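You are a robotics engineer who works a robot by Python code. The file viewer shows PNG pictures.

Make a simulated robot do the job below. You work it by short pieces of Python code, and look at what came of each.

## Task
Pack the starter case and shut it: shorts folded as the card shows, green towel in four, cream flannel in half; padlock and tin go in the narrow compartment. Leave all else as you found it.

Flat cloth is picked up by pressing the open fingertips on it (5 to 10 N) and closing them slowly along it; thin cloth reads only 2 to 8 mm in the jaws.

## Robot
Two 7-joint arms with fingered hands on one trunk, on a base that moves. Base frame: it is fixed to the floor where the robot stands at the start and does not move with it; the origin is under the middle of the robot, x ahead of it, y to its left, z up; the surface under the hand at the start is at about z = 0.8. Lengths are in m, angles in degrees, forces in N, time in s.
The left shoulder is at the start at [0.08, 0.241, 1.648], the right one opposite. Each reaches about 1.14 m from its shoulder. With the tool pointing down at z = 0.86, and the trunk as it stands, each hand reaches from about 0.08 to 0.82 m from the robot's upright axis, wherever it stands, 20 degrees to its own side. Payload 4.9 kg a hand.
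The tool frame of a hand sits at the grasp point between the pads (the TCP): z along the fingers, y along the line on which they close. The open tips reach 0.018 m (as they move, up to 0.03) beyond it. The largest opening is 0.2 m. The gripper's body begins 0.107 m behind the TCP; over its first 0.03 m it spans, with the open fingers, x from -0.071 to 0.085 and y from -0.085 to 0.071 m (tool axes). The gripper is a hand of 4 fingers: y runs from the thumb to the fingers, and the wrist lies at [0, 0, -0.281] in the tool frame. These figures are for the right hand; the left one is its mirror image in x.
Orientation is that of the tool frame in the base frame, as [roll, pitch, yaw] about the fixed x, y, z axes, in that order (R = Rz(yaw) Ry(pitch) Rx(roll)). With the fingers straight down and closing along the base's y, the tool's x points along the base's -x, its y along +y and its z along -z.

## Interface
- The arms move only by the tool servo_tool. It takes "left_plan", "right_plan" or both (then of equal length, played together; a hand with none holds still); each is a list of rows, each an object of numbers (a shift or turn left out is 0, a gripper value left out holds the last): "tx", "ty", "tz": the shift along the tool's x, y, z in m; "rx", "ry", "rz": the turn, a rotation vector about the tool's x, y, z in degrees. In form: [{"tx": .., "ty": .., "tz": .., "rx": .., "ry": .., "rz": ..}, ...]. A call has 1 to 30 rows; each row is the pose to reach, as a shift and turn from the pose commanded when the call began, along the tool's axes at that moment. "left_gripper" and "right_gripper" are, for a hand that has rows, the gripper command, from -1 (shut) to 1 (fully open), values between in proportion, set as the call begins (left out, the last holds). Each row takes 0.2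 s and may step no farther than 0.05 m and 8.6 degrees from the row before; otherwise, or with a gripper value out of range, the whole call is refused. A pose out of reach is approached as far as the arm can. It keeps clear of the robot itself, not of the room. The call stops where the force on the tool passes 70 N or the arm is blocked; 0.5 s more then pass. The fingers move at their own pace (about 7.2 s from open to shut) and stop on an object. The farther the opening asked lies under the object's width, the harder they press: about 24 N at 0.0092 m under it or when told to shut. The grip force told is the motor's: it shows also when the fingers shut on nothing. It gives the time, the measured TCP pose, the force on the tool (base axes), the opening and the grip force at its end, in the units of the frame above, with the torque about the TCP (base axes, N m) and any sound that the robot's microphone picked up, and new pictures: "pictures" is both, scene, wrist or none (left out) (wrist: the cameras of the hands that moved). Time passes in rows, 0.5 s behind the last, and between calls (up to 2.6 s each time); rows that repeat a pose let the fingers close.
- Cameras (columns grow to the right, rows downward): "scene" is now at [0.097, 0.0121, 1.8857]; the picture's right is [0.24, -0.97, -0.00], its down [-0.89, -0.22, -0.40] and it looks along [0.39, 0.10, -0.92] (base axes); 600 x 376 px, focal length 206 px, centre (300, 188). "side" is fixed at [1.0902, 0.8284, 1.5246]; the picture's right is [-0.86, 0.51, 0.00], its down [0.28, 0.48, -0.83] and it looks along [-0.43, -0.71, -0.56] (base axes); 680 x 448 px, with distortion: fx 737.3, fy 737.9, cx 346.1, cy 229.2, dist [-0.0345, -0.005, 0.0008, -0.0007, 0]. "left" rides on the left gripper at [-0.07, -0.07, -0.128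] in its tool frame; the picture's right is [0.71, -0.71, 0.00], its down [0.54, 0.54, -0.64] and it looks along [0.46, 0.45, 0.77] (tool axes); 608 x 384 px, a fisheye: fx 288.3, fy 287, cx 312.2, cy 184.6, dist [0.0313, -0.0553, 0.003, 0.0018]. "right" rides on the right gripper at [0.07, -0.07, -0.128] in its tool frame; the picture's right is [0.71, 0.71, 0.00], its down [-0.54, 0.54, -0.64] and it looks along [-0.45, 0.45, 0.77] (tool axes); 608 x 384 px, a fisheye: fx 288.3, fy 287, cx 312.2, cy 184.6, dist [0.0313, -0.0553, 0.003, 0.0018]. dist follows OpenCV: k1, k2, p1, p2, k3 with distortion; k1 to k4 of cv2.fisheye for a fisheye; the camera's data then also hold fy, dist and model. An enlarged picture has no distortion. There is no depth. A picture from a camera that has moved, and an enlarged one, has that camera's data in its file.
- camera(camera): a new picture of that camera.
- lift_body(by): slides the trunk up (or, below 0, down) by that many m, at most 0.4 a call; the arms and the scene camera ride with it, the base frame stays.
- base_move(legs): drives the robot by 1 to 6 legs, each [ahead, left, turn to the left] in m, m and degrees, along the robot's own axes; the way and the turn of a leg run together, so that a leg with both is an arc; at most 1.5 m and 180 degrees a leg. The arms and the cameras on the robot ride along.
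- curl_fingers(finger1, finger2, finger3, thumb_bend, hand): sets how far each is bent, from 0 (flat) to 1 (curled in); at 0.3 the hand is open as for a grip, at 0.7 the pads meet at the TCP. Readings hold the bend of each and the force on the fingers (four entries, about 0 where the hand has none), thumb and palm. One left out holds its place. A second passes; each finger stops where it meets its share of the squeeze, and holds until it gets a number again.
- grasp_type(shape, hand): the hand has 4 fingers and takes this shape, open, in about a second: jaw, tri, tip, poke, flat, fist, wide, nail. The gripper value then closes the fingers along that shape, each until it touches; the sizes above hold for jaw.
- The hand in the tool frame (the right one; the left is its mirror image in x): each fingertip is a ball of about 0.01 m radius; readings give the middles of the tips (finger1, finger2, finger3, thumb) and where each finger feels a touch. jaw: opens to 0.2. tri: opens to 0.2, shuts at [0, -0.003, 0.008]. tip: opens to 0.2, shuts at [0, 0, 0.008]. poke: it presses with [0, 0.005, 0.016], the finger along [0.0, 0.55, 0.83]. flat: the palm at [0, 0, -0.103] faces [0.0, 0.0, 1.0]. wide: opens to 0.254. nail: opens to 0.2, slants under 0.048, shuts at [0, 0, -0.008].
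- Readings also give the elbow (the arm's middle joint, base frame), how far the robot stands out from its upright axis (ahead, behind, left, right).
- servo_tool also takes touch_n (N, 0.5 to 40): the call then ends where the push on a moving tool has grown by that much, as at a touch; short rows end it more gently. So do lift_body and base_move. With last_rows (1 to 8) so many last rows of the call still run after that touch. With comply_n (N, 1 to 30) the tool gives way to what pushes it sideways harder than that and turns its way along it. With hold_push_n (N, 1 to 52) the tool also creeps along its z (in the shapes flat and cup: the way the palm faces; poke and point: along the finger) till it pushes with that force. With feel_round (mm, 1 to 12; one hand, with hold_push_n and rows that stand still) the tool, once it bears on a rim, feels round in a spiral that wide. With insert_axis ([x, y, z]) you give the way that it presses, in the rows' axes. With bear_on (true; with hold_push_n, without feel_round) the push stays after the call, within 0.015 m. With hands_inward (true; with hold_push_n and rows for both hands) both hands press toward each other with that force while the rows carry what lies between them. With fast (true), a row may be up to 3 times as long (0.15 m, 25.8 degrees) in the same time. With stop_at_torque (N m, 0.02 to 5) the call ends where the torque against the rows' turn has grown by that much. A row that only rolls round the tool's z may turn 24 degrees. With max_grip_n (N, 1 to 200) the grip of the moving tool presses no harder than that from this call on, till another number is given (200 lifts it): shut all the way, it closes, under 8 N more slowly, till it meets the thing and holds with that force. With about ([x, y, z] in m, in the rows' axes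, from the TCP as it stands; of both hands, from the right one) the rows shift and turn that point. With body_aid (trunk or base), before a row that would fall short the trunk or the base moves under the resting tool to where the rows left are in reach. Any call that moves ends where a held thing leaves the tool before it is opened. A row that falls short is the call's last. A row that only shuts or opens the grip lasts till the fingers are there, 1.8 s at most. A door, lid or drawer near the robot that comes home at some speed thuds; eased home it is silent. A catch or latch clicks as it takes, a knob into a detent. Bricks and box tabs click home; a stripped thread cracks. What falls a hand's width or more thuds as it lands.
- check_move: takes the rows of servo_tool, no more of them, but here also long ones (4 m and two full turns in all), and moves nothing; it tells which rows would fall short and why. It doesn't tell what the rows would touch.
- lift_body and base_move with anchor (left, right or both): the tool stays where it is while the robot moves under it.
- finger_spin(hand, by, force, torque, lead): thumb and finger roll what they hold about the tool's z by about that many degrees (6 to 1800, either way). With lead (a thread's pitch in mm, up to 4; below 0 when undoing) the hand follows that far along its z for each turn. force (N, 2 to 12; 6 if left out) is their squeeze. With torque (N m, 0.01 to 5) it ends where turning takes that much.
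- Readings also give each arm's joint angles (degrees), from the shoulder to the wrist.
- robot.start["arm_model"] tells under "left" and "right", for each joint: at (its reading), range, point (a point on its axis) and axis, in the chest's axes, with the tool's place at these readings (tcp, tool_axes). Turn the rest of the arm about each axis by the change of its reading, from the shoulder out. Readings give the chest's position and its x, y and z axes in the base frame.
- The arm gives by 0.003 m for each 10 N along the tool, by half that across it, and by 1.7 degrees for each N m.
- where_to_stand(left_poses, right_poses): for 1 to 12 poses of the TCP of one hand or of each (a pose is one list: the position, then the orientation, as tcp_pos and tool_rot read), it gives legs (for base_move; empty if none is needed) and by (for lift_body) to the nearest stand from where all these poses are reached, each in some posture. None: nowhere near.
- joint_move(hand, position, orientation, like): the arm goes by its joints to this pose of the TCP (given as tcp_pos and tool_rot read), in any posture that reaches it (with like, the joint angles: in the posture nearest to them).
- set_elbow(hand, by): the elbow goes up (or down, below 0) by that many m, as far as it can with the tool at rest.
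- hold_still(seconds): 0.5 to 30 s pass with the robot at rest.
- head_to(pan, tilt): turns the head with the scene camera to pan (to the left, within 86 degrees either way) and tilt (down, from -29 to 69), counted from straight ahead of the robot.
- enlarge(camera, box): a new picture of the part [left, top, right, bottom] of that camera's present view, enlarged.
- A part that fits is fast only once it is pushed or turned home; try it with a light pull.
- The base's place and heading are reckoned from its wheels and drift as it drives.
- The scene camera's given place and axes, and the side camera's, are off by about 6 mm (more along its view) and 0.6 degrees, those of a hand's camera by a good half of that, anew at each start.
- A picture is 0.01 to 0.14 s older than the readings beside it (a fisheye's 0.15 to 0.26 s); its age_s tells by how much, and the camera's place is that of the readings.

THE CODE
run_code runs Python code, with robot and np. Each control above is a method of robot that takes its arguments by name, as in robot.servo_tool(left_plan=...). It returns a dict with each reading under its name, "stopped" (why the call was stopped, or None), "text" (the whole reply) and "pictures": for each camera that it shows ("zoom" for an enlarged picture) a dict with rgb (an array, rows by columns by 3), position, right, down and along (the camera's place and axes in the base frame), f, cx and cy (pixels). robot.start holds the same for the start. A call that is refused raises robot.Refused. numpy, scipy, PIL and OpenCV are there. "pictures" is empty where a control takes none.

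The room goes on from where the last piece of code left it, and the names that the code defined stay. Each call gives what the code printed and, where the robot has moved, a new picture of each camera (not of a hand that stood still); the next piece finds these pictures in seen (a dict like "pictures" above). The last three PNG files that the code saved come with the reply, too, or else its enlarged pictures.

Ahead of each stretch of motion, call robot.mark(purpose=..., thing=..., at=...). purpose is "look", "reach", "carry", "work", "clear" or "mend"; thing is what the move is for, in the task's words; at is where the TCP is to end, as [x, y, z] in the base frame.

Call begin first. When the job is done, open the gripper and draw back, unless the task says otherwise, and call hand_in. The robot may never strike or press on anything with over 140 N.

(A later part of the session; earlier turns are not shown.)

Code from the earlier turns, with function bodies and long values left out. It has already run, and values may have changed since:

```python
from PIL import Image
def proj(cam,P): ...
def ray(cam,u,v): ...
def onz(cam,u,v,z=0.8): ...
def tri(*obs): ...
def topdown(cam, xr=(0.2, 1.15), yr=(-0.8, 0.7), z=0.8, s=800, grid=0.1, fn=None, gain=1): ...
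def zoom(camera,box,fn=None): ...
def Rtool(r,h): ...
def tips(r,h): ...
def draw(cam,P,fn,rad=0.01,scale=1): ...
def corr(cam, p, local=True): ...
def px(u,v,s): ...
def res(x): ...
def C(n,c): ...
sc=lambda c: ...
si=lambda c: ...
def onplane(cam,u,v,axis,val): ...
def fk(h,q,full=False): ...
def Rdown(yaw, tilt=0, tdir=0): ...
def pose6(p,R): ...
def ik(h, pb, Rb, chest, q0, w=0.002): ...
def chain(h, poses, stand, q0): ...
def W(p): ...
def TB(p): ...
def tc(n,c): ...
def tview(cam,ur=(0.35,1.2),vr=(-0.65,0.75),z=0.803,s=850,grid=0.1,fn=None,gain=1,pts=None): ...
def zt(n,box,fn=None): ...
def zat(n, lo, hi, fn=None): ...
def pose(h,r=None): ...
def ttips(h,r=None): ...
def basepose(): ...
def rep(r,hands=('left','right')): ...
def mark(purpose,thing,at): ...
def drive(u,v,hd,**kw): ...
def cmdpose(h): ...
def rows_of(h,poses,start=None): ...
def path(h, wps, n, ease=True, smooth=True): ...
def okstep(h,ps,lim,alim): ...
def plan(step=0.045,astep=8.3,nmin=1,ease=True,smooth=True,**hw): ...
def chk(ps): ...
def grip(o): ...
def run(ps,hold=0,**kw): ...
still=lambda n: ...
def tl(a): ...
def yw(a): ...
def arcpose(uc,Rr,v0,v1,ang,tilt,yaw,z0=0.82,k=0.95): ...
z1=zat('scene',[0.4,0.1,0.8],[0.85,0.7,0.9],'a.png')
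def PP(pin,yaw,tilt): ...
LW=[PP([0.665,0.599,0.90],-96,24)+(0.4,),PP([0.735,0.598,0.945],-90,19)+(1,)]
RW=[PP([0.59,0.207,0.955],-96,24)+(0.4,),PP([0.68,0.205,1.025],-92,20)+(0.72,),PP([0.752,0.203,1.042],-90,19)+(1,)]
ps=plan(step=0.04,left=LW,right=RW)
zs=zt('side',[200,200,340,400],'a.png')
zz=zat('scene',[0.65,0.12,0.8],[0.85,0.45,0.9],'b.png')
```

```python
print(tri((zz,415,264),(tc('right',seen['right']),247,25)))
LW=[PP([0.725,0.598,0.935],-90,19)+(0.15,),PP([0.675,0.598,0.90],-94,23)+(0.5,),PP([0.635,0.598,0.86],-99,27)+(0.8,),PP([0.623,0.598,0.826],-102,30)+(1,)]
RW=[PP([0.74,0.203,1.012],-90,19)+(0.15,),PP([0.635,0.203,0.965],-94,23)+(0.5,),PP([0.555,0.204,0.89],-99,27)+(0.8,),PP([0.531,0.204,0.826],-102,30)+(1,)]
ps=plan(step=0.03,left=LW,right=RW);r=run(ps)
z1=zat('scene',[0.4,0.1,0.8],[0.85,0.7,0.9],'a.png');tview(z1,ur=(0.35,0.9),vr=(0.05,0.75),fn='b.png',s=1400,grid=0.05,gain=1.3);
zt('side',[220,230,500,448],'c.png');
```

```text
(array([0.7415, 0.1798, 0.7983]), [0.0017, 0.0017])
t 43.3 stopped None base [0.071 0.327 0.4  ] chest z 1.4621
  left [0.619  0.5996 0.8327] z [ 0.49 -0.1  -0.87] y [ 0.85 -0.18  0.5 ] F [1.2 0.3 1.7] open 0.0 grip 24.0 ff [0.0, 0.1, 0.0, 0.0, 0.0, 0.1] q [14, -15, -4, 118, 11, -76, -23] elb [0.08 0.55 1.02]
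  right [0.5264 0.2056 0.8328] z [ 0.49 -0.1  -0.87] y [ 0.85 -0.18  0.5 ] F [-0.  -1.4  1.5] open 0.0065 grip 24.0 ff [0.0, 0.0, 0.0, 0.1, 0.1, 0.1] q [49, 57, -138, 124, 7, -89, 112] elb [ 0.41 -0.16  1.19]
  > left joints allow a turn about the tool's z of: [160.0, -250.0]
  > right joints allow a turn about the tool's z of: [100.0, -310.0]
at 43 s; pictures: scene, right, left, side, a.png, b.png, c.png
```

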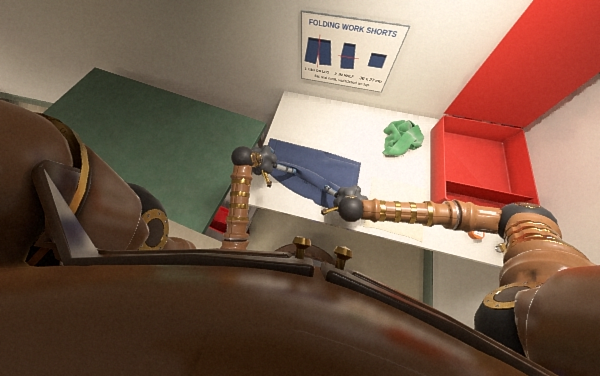

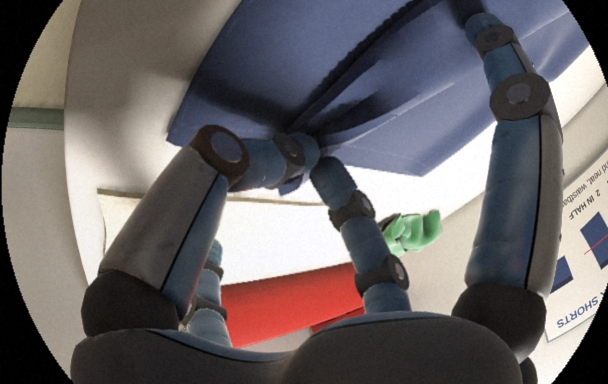

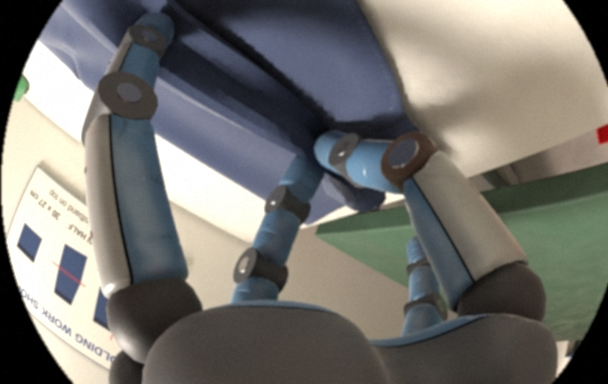

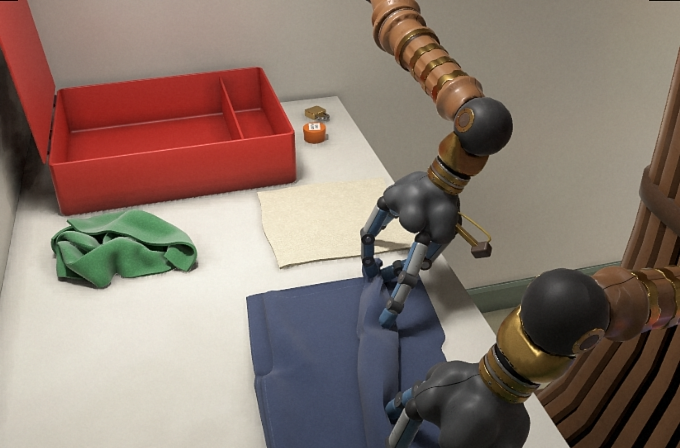

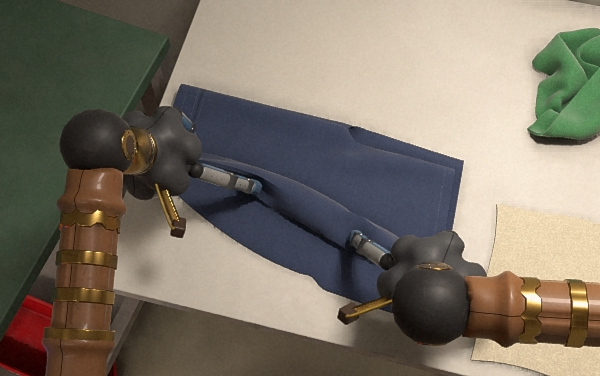

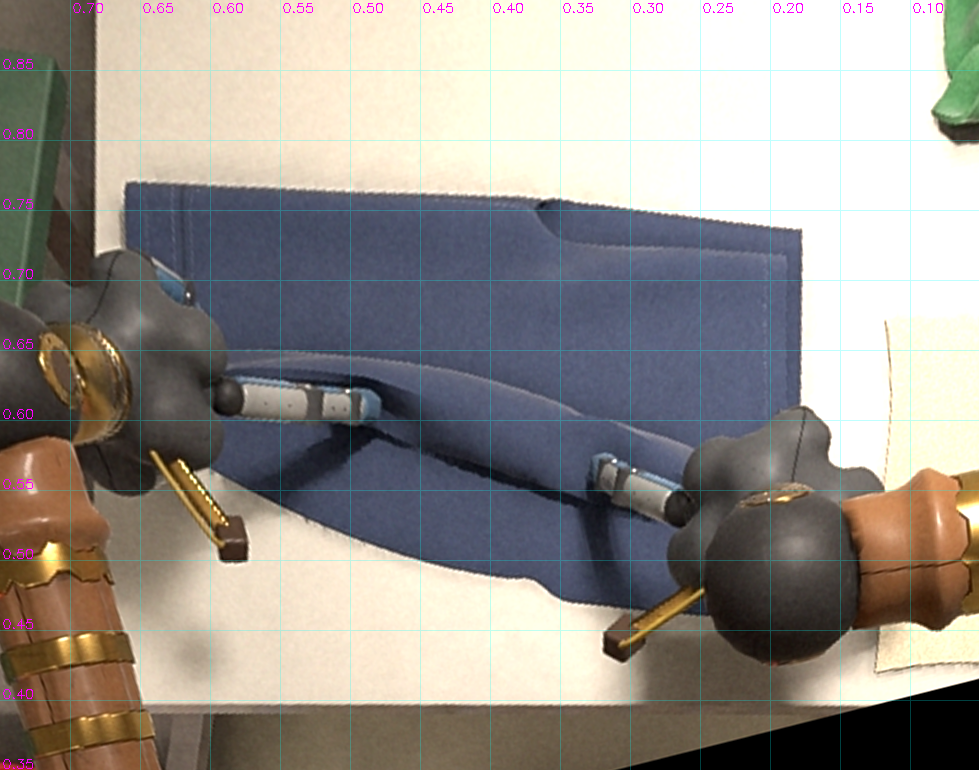

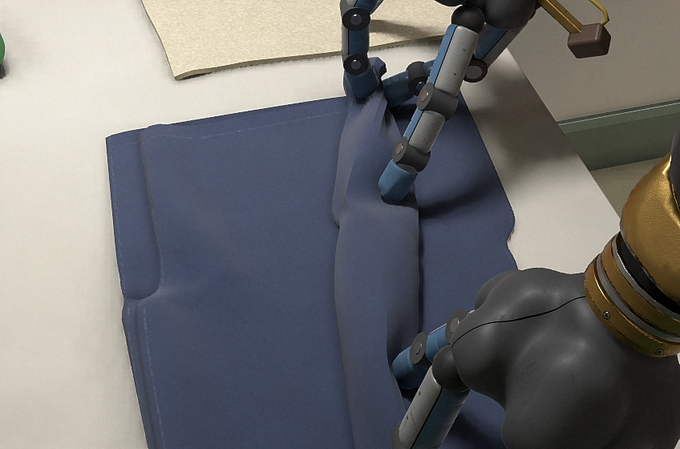

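```python
mark('clear','shorts',[0.46,0.205,0.87])
pl,Rl=pose('left');pr,Rr_=pose('right')
LW=[(pl+[-0.012,0.002,0.004],None,0.45),(pl+[-0.045,0.006,0.008],None,0.8),(pl+[-0.065,0.008,0.035],None,1)]
RW=[(pr+[-0.012,0.002,0.004],None,0.45),(pr+[-0.045,0.006,0.008],None,0.8),(pr+[-0.065,0.008,0.035],None,1)]
ps=plan(nmin=12,ease=False,left=LW,right=RW);c=chk(ps)
r=run(ps,left_gripper=grip(0.04),right_gripper=grip(0.04))
print(r['left_fingertips'],r['right_fingertips'])
z1=zat('scene',[0.4,0.1,0.8],[0.85,0.7,0.9],'a.png');tview(z1,ur=(0.35,0.9),vr=(0.05,0.75),fn='b.png',s=1400,grid=0.05,gain=1.3);
zt('side',[220,230,500,448],'c.png');
```

```text
12 rows: every row is in reach
left fingertips at the last pose, as now bent (base frame): [[0.649, 0.328, 0.861], [0.713, 0.425, 0.863], [0.758, 0.532, 0.862], [0.697, 0.433, 0.855]]
right fingertips at the last pose, as now bent (base frame): [[0.56, 0.179, 0.862], [0.514, 0.073, 0.866], [0.452, -0.025, 0.862], [0.498, 0.08, 0.857]]
t 46.8 stopped None base [0.071 0.327 0.4  ] chest z 1.4614
  left [0.5546 0.6078 0.8668] z [ 0.49 -0.1  -0.87] y [ 0.85 -0.18  0.5 ] F [2.9 0.3 0.4] open 0.041 grip 0.1 ff [0.0, 0.1, 0.0, 0.1, 0.0, 0.1] q [15, -22, -1, 129, 12, -79, -26] elb [0.02 0.53 1.03]
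  right [0.4619 0.2129 0.8674] z [ 0.49 -0.1  -0.87] y [ 0.85 -0.18  0.5 ] F [ 0.8 -0.3  0.5] open 0.0403 grip 0.1 ff [0.0, 0.0, 0.1, 0.0, 0.1, 0.0] q [49, 56, -142, 133, 4, -98, 115] elb [ 0.4  -0.16  1.18]
  > left joints allow a turn about the tool's z of: [230.0, 0.0]
  > right joints allow a turn about the tool's z of: [80.0, -320.0]
[[-0.143, -0.0002, -0.0103], [0.0003, 0.0301, 0.0081], [0.1462, -0.0007, -0.0134], [0.0007, -0.0301, 0.0074]] [[0.146, -0.0002, -0.0127], [0.0001, 0.0302, 0.0082], [-0.1429, 0.0003, -0.0107], [-0.0006, -0.0296, 0.0078]]
at 47 s; pictures: scene, right, left, side, a.png, b.png, c.png
```

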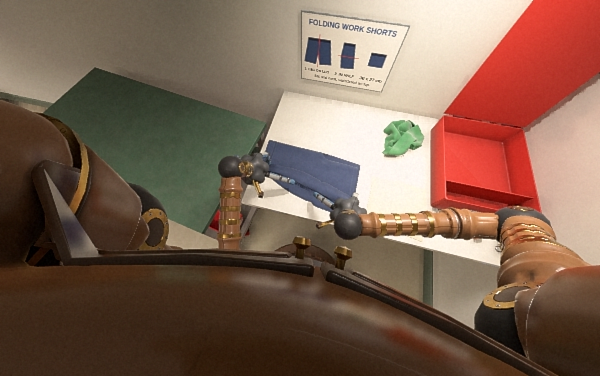

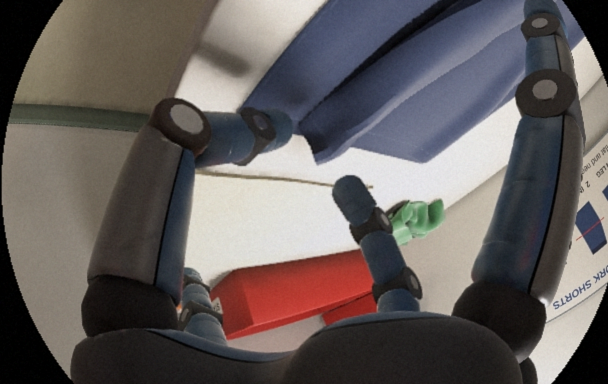

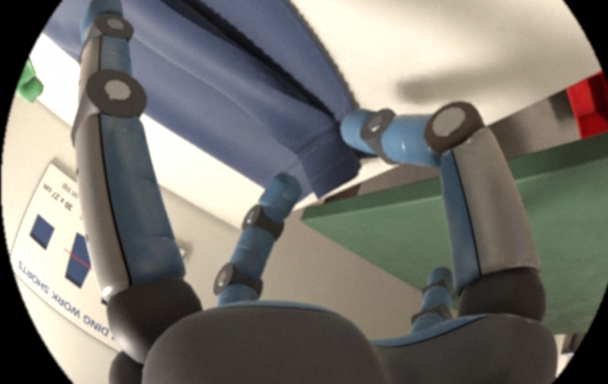

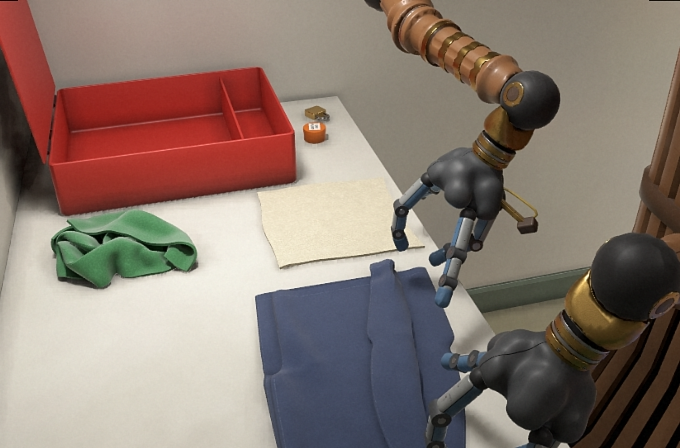

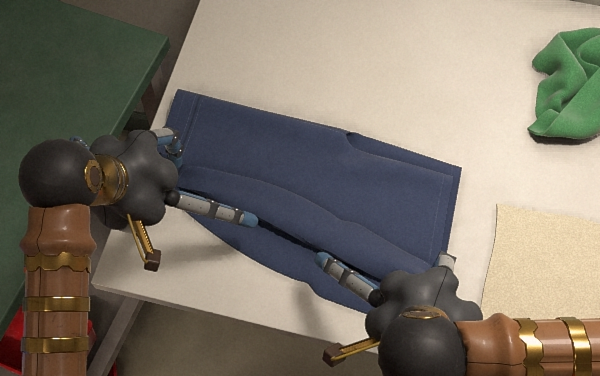

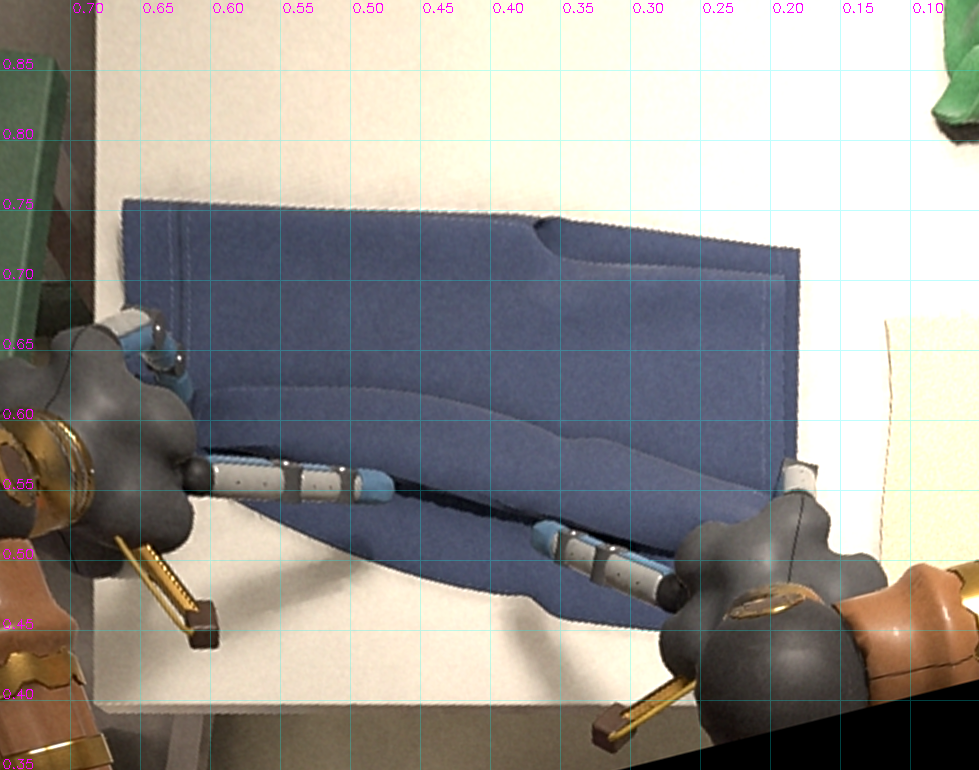

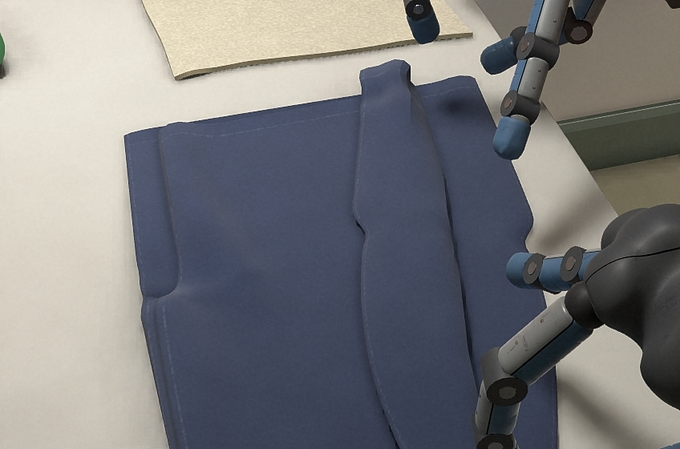

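```python
zs=zt('side',[220,230,500,448])
print('notch',tri((z1,338,217),(zs,358,224)))
print('inner corner',tri((z1,450,174),(zs,168,123)),'lower',tri((z1,461,167),(zs,125,135)))
LW=[([0.60,0.56,0.862],Rdown(-95,10,-5),0.6),([0.627,0.54,0.838],Rdown(-90),1)]
RW=[([0.535,0.25,0.865],Rdown(-95,10,-5),0.6),([0.578,0.275,0.838],Rdown(-90),1)]
ps=plan(step=0.03,left=LW,right=RW);c=chk(ps)
ps2=plan(step=0.03,left=LW[:1]+[([0.575,0.54,0.825],Rdown(-90),1)],right=RW[:1]+[([0.528,0.275,0.825],Rdown(-90),1)]);c=chk(ps2)
```

```text
notch (array([0.5839, 0.3483, 0.823 ]), [0.0038, 0.0038])
inner corner (array([0.6919, 0.1987, 0.824 ]), [0.0014, 0.0014]) lower (array([0.7219, 0.1797, 0.8037]), [0.0004, 0.0004])
6 rows: every row is in reach
left fingertips at the last pose, as now bent (base frame): [[0.711, 0.209, 0.848], [0.78, 0.337, 0.83], [0.792, 0.486, 0.851], [0.722, 0.354, 0.83]]
right fingertips at the last pose, as now bent (base frame): [[0.672, 0.246, 0.852], [0.661, 0.097, 0.83], [0.592, -0.033, 0.849], [0.603, 0.114, 0.83]]
6 rows: every row is in reach
left fingertips at the last pose, as now bent (base frame): [[0.661, 0.223, 0.835], [0.73, 0.352, 0.817], [0.742, 0.501, 0.838], [0.672, 0.369, 0.817]]
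right fingertips at the last pose, as now bent (base frame): [[0.624, 0.26, 0.839], [0.613, 0.111, 0.817], [0.544, -0.019, 0.836], [0.555, 0.128, 0.817]]
at 47 s; pictures: scene, side, 086_zoom.png
```

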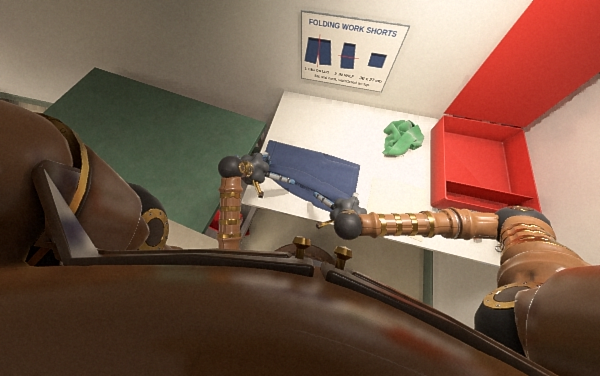

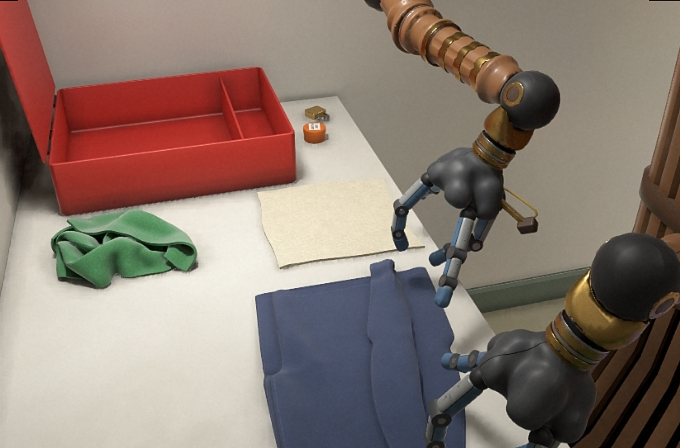

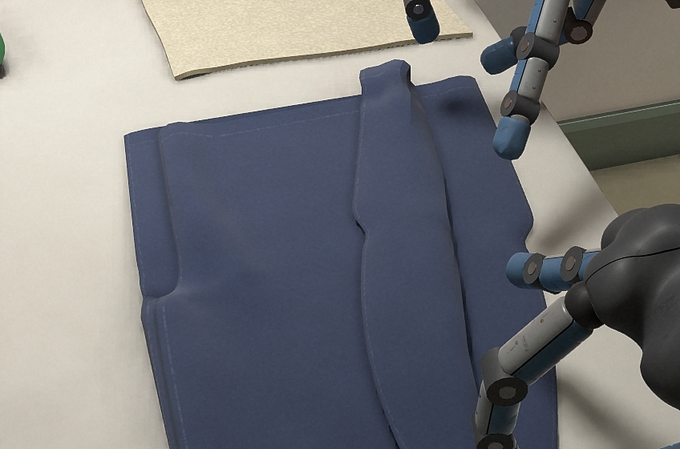

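```python
mark('mend','shorts',[0.53,0.275,0.825])
LW=[([0.605,0.56,0.865],Rdown(-94,8,-4),0.6),([0.627,0.54,0.838],Rdown(-90),1)]
RW=[([0.545,0.255,0.867],Rdown(-94,8,-4),0.6),([0.576,0.275,0.838],Rdown(-90),1)]
ps=plan(step=0.025,left=LW,right=RW);r=run(ps)
r=rep(robot.servo_tool(left_plan=still(6),right_plan=still(6),hold_push_n=4))
zt('side',[220,230,500,448],'c.png');
```

```text
t 49.0 stopped None base [0.071 0.327 0.4  ] chest z 1.4619
  left [0.6262 0.5395 0.8385] z [-0. -0. -1.] y [ 1.   -0.01 -0.  ] F [1.3 0.6 0.7] open 0.041 grip 0.0 ff [0.0, 0.0, 0.0, 0.0, 0.0, 0.1] q [8, 4, -13, 106, 1, -110, 4] elb [0.22 0.57 1.02]
  right [0.5757 0.2753 0.8385] z [ 0.  0. -1.] y [ 1. -0.  0.] F [ 1.1 -0.1 -0.4] open 0.0403 grip 0.2 ff [0.0, 0.0, 0.0, 0.0, 0.1, 0.1] q [39, 58, -114, 108, 52, -80, 80] elb [ 0.47 -0.12  1.21]
  > left joints allow a turn about the tool's z of: [180.0, -170.0]
  > right joints allow a turn about the tool's z of: [140.0, -280.0]
t 50.7 stopped None base [0.071 0.327 0.4  ] chest z 1.4619
  left [0.6263 0.5397 0.8344] z [ 0. -0. -1.] y [ 1.   -0.01  0.  ] F [ 1.1 -0.6  1. ] open 0.041 grip 0.1 ff [0.0, 0.0, 0.0, 0.1, 0.1, 0.1] q [8, 4, -13, 106, 1, -109, 4] elb [0.22 0.57 1.02]
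  right [0.5767 0.2755 0.8299] z [ 0.  0. -1.] y [ 1. -0.  0.] F [ 1.2 -0.1 -0.1] open 0.0403 grip 0.1 ff [0.1, 0.0, 0.0, 0.0, 0.1, 0.1] q [39, 58, -114, 107, 51, -80, 79] elb [ 0.46 -0.11  1.21]
  > left joints allow a turn about the tool's z of: [180.0, -170.0]
  > right joints allow a turn about the tool's z of: [140.0, -280.0]
at 51 s; pictures: scene, right, left, side, c.png
```

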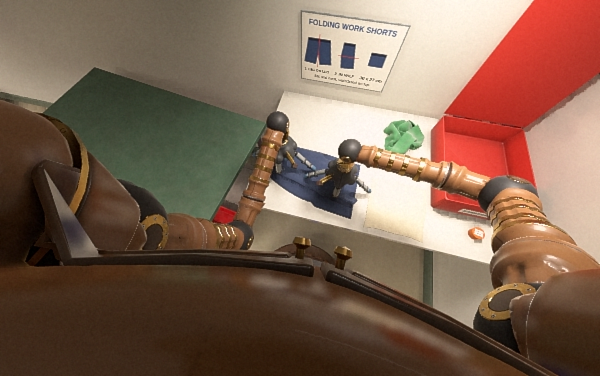

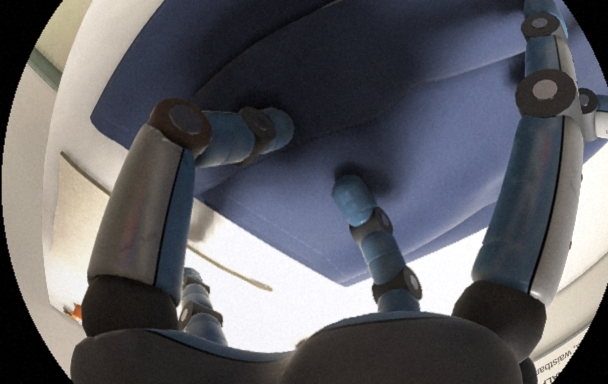

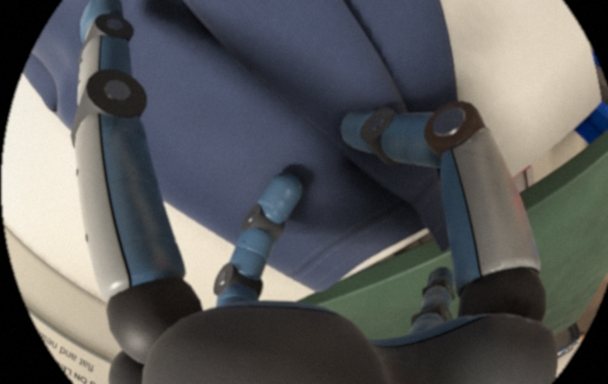

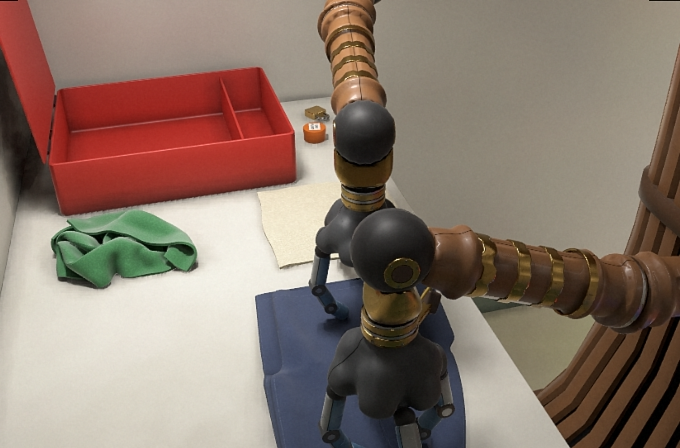

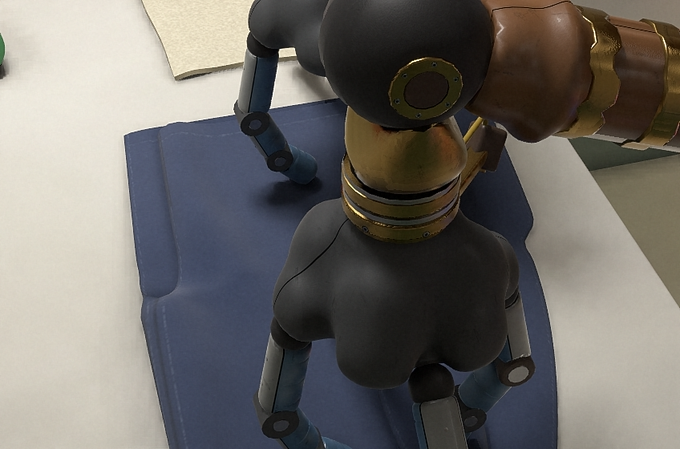

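```python
ps=plan(nmin=3,left=[([0.627,0.54,0.8225],Rdown(-90))],right=[([0.577,0.275,0.8225],Rdown(-90))]);r=run(ps)
ps=plan(nmin=9,ease=False,left=[([0.602,0.54,0.8222],Rdown(-90))],right=[([0.552,0.275,0.8222],Rdown(-90))])
r=run(ps,left_gripper=grip(0.09),right_gripper=grip(0.09))
z1=zat('scene',[0.4,0.1,0.8],[0.85,0.7,0.9],'a.png')
zt('side',[220,230,500,448],'c.png');
```

```text
t 51.8 stopped None base [0.071 0.327 0.4  ] chest z 1.462
  left [0.6272 0.5399 0.8239] z [-0. -0. -1.] y [ 1.  0. -0.] F [0.3 0.2 4.9] open 0.0413 grip 0.0 ff [0.1, 0.1, 0.0, 0.1, 0.0, 0.0] q [8, 4, -13, 104, 1, -108, 5] elb [0.22 0.57 1.02]
  right [0.576  0.2753 0.8241] z [-0.  0. -1.] y [ 1.    0.01 -0.  ] F [0.9 0.2 4.5] open 0.0406 grip 0.0 ff [0.0, 0.0, 0.0, 0.1, 0.0, 0.0] q [39, 57, -114, 106, 51, -79, 78] elb [ 0.46 -0.11  1.21]
  > left joints allow a turn about the tool's z of: [180.0, -170.0]
  > right joints allow a turn about the tool's z of: [140.0, -270.0]
t 54.1 stopped None base [0.071 0.327 0.4  ] chest z 1.4619
  left [0.6026 0.5398 0.8213] z [ 0. -0. -1.] y [ 1. -0.  0.] F [ 2.5 -0.6  3.6] open 0.0494 grip 2.3 ff [0.0, 0.0, 0.1, 0.1, 0.1, 0.1] q [8, 1, -13, 107, 0, -108, 4] elb [0.19 0.57 1.01]
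  right [0.5525 0.2748 0.8216] z [-0. -0. -1.] y [ 1. -0. -0.] F [ 3.2 -0.4  3.3] open 0.048 grip 2.7 ff [0.0, 0.0, 0.0, 0.0, 0.1, 0.1] q [40, 56, -116, 109, 49, -80, 81] elb [ 0.45 -0.12  1.2 ]
  > left joints allow a turn about the tool's z of: [170.0, -160.0]
  > right joints allow a turn about the tool's z of: [140.0, -280.0]
at 54 s; pictures: scene, right, left, side, a.png, c.png
```

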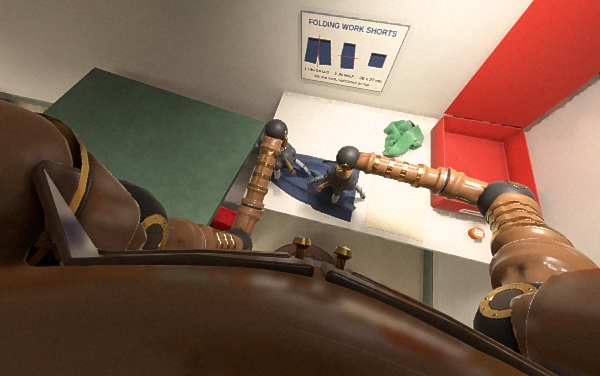

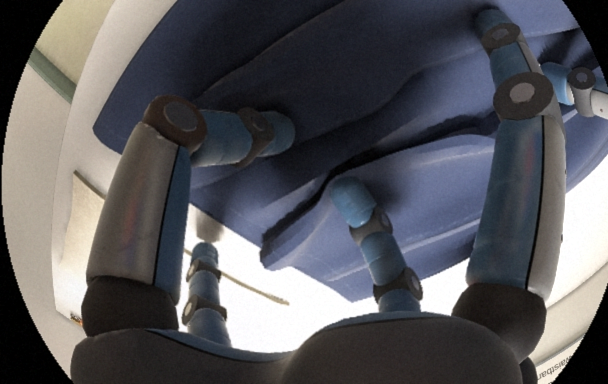

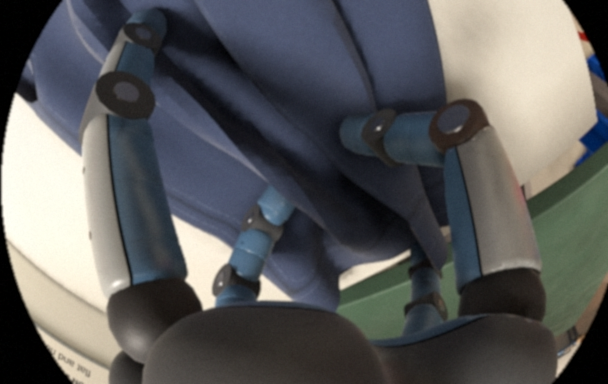

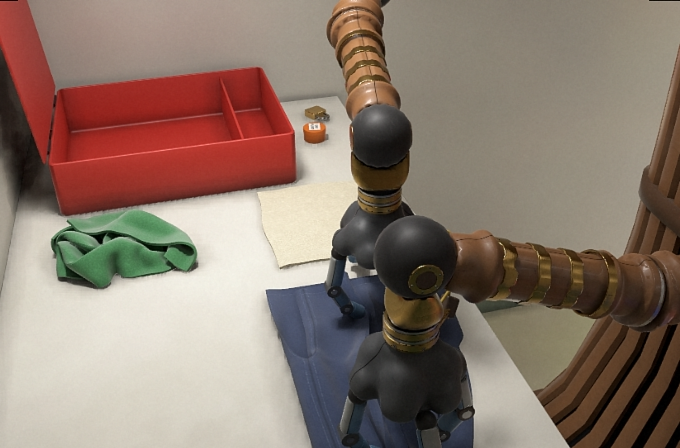

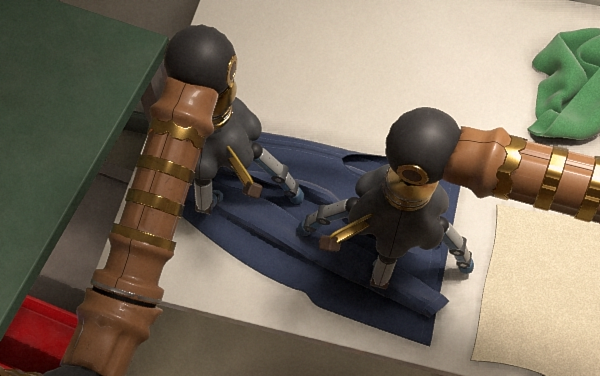

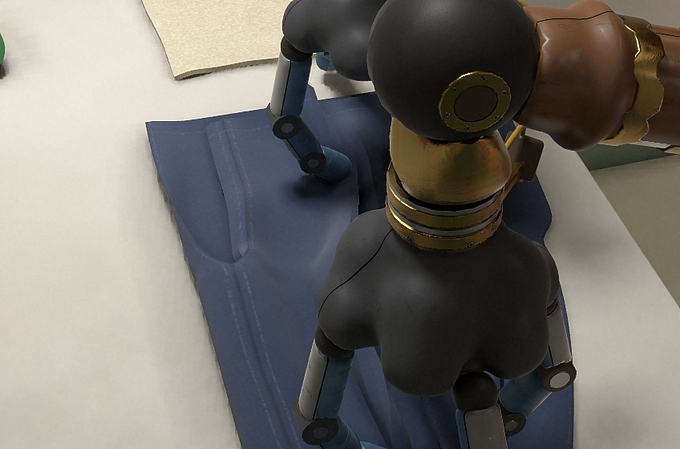

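```python
print(r['text'])
c=robot.camera(camera='right');print(c.keys());print(c['text'])
zt('right',[120,0,560,320],'a.png');zt('left',[60,0,500,320],'b.png');
tview(z1,ur=(0.35,0.9),vr=(0.05,0.75),fn='c.png',s=1400,grid=0.05,gain=1.5);
```

```text
t: 54.1
left_tcp_pos: [0.728, 0.3528, 0.8213]
left_tool_rot: [179.9, 0.0, 73.9]
left_contact_force: [2.2, -1.3, 3.6]
left_ft_torque: [0.17, 0.52, -0.07]
left_opening: 0.0494
left_gripper_force: 2.3
left_shape: tip
left_bend: [0.23, 0.64, 0.24, 0.6]
left_finger forces: [0.0, 0.0, 0.1, 0.1, 0.1, 0.1]
left_fingertips: [[-0.1203, 0.0, 0.0055], [0.0001, 0.0271, 0.0047], [0.1195, -0.0008, 0.0048], [-0.0005, -0.0281, 0.0052]]
left_joint angles: [8.4, 0.7, -12.8, 107.4, 0.1, -107.8, 3.8]
left_elbow: [0.343, 0.492, 1.015]
right_tcp_pos: [0.6069, 0.1119, 0.8216]
right_tool_rot: [-179.8, 0.1, 73.8]
right_contact_force: [3.0, -1.3, 3.3]
right_ft_torque: [0.45, 0.59, 0.02]
right_opening: 0.048
right_gripper_force: 2.7
right_shape: tip
right_bend: [0.23, 0.65, 0.22, 0.61]
right_finger forces: [0.0, 0.0, 0.0, 0.0, 0.1, 0.1]
right_fingertips: [[0.1202, -0.0003, 0.0031], [-0.0001, 0.0263, 0.0046], [-0.1206, 0.0005, 0.0035], [0.0004, -0.028, 0.0052]]
right_joint angles: [40.5, 56.5, -116.2, 109.1, 49.3, -80.5, 81.0]
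right_elbow: [0.404, -0.237, 1.2]
left joints allow a turn about the tool's z of: [170.0, -160.0]
right joints allow a turn about the tool's z of: [140.0, -280.0]
trunk travel left (down, up): [-0.48, 0.36]
robot x, y, heading: [0.1587, 0.2949, -15.6]
stands out: [0.62, 0.3, 0.34, 0.52]
chest position: [0.1621, 0.2945, 1.4619]
chest axes: [[0.9636, -0.2672, -0.0033], [0.2672, 0.9637, 0.0004], [0.003, -0.0012, 1.0]]
head pan, tilt: [13.6, 66.4]
dict_keys(['stopped', 'text', 'taken', 'pictures'])
taken
at 55 s; pictures: a.png, b.png, c.png
```

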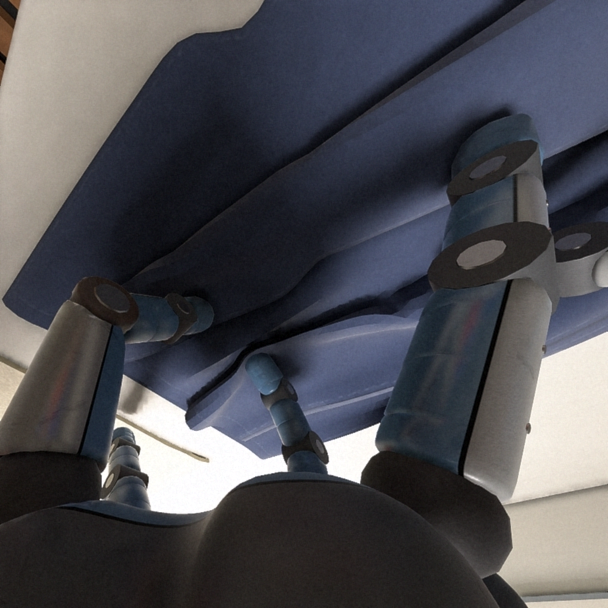

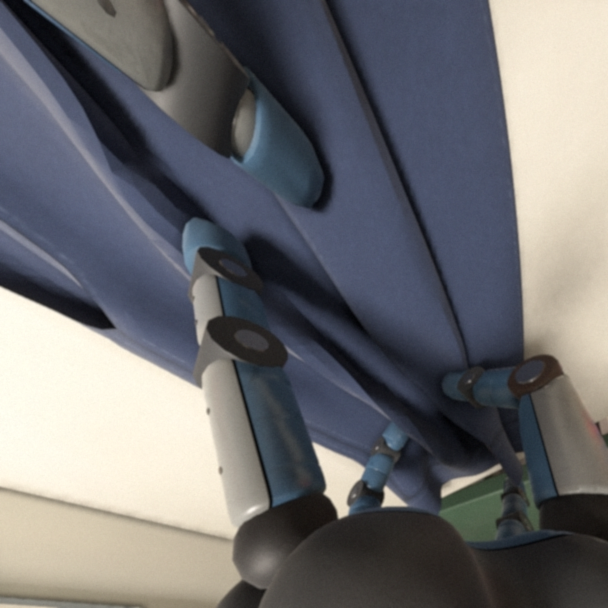

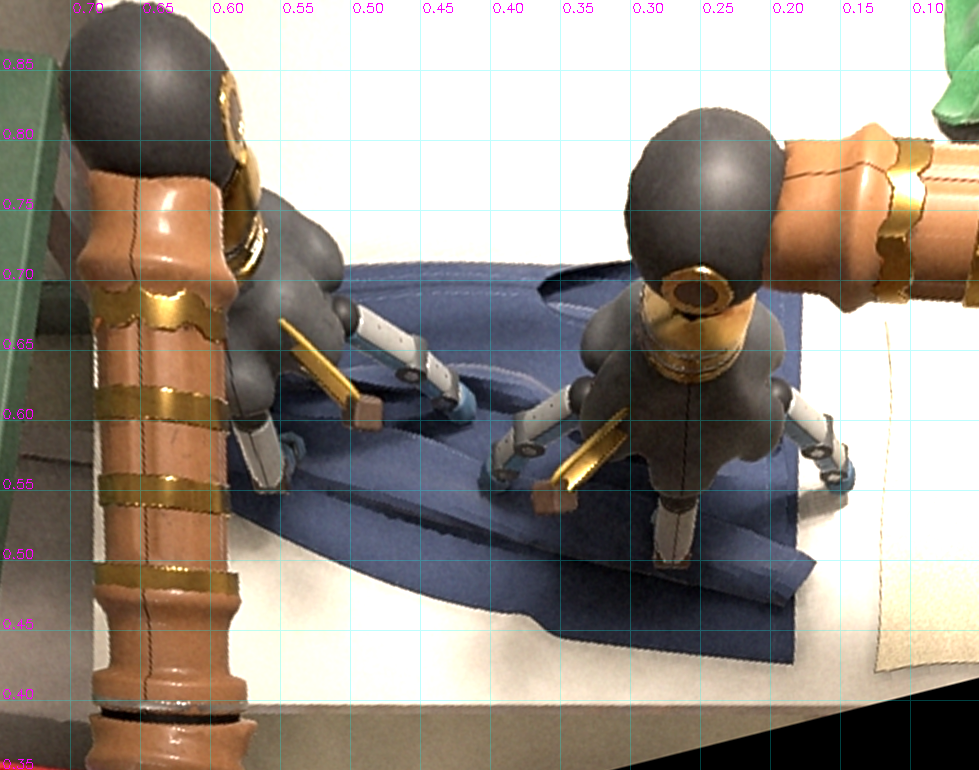

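```python
ps=plan(nmin=2,ease=False,left=[([0.603,0.54,0.8262],Rdown(-90))],right=[([0.553,0.275,0.8262],Rdown(-90))])
r=run(ps,hold=5)
print(r['left_fingertips'],r['right_fingertips'])
z1=zat('scene',[0.4,0.1,0.8],[0.85,0.7,0.9],'a.png')
zt('side',[220,230,500,448],'c.png');
```

```text
t 56.6 stopped None base [0.071 0.327 0.4  ] chest z 1.4619
  left [0.6026 0.5399 0.8253] z [ 0. -0. -1.] y [ 1. -0.  0.] F [ 1.4 -0.   0. ] open 0.0487 grip 0.6 ff [0.0, 0.0, 0.0, 0.0, 0.0, 0.1] q [8, 1, -13, 108, 0, -108, 4] elb [0.2  0.57 1.01]
  right [0.5529 0.2746 0.8258] z [ 0.  0. -1.] y [1.   0.01 0.  ] F [1.7 0.3 0.1] open 0.0475 grip 0.8 ff [0.0, 0.0, 0.0, 0.0, 0.0, 0.0] q [41, 57, -116, 110, 49, -81, 81] elb [ 0.45 -0.12  1.2 ]
  > left joints allow a turn about the tool's z of: [170.0, -160.0]
  > right joints allow a turn about the tool's z of: [200.0, -280.0]
[[-0.1433, 0.0003, -0.0097], [0.0004, 0.0328, 0.0077], [0.1449, 0.0002, -0.012], [-0.0004, -0.0326, 0.0076]] [[0.1436, -0.0008, -0.011], [-0.0007, 0.0316, 0.0064], [-0.1431, -0.0003, -0.0114], [0.0004, -0.0326, 0.008]]
at 57 s; pictures: scene, right, left, side, a.png, c.png
```

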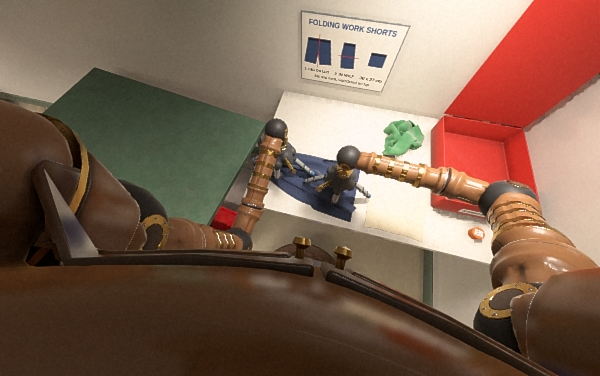

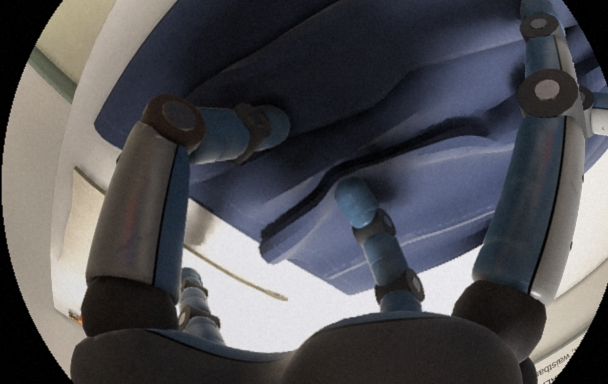

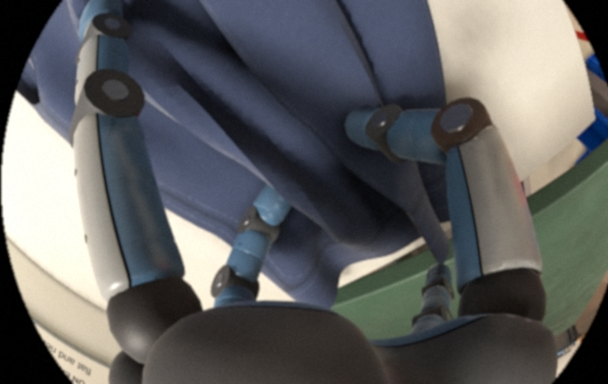

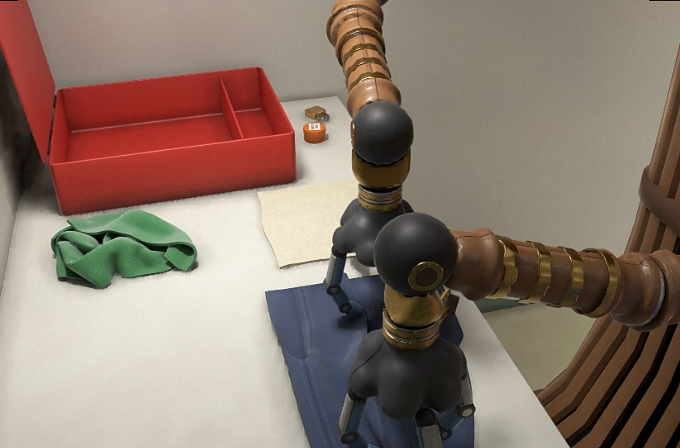

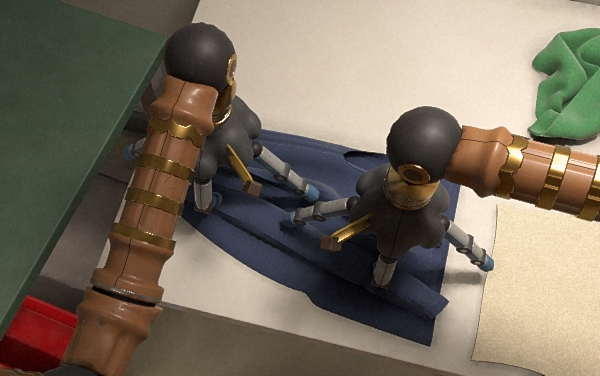

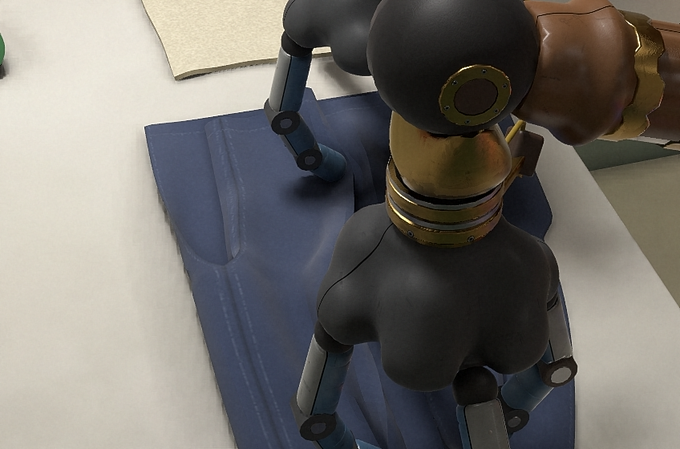

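```python
ps=plan(nmin=3,left=[([0.605,0.545,0.865],Rdown(-90,6,0))],right=[([0.553,0.272,0.865],Rdown(-90,6,0))])
r=run(ps,hold=2)
print(r['left_fingertips'],r['right_fingertips'],r['left_bend'],r['right_bend'])
z1=zat('scene',[0.4,0.1,0.8],[0.85,0.7,0.9],'a.png')
zt('side',[220,230,500,448],'c.png');
```

```text
t 58.1 stopped None base [0.071 0.327 0.4  ] chest z 1.4617
  left [0.6045 0.545  0.8651] z [ 0.1   0.   -0.99] y [ 0.99 -0.    0.1 ] F [ 1.8  0.3 -1.4] open 0.0905 grip 0.1 ff [0.0, 0.0, 0.0, 0.1, 0.0, 0.1] q [9, -1, -12, 116, -1, -108, 3] elb [0.18 0.57 1.01]
  right [0.5528 0.2724 0.8647] z [ 0.11 -0.   -0.99] y [ 0.99 -0.    0.11] F [ 0.5 -0.5  0.7] open 0.09 grip 0.2 ff [0.0, 0.0, 0.0, 0.1, 0.1, 0.0] q [42, 59, -117, 117, 44, -84, 87] elb [ 0.46 -0.13  1.22]
  > left joints allow a turn about the tool's z of: [170.0, -170.0]
  > right joints allow a turn about the tool's z of: [140.0, -290.0]
[[-0.1422, 0.0006, -0.01], [-0.0004, 0.0534, 0.0078], [0.1426, 0.0004, -0.0096], [0.0006, -0.0549, 0.0087]] [[0.1457, -0.0002, -0.0131], [0.0003, 0.0541, 0.0081], [-0.1467, -0.0003, -0.0136], [-0.0002, -0.0547, 0.0078]] [0.0, 0.52, 0.0, 0.52] [0.0, 0.52, 0.0, 0.52]
at 58 s; pictures: scene, right, left, side, a.png, c.png
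```

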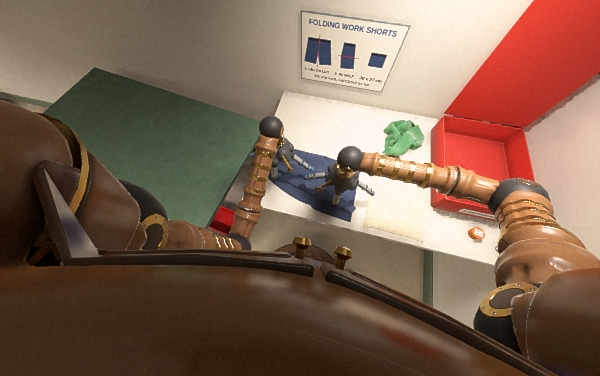

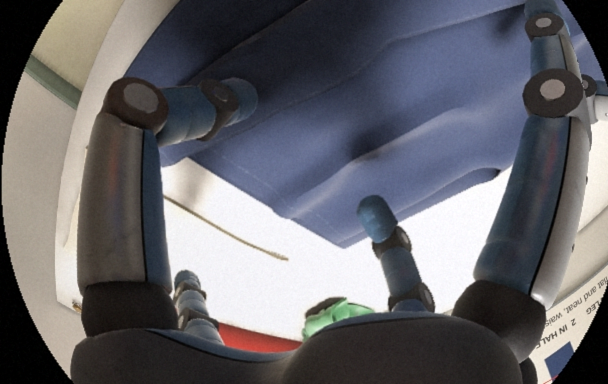

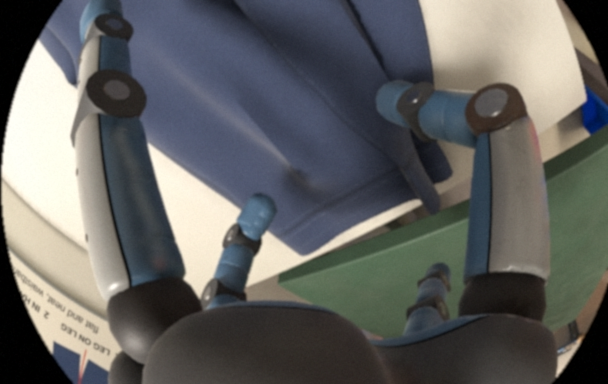

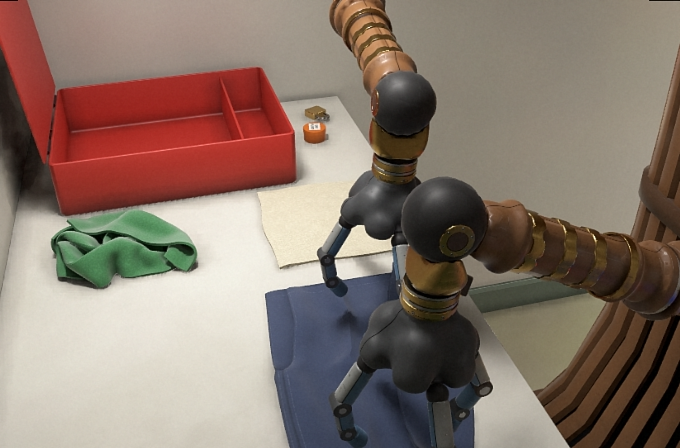

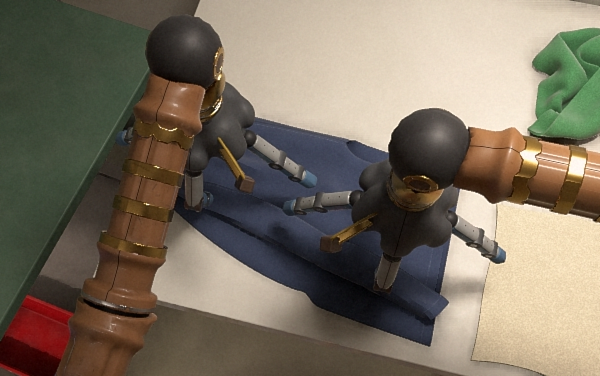

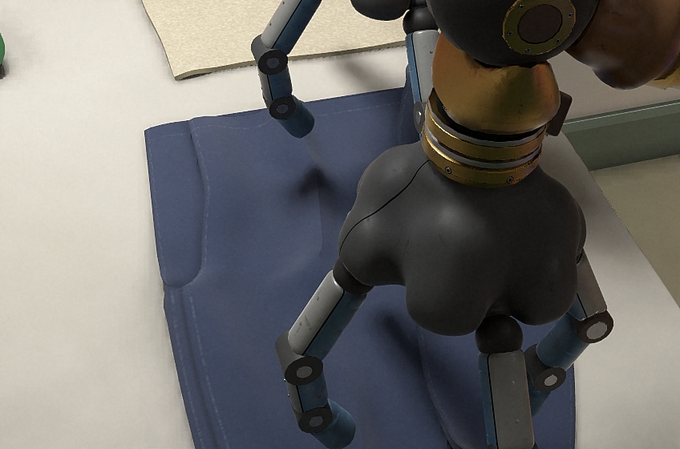

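```python
tview(z1,ur=(0.35,0.9),vr=(0.05,0.75),fn='a.png',s=1400,grid=0.05,gain=1.5,z=0.815);
cr=tc('right',robot.camera(camera='right')['pictures']['right']);cl=tc('left',robot.camera(camera='left')['pictures']['left'])
i1=tview(cl,ur=(0.4,0.8),vr=(0.1,0.72),s=1400,grid=0.05,gain=1.3,z=0.815);i2=tview(cr,ur=(0.4,0.8),vr=(0.1,0.72),s=1400,grid=0.05,gain=1.5,z=0.815)
Image.fromarray(np.vstack([i1,i2])).save('b.png')
```

```text
at 58 s; pictures: a.png, b.png
```

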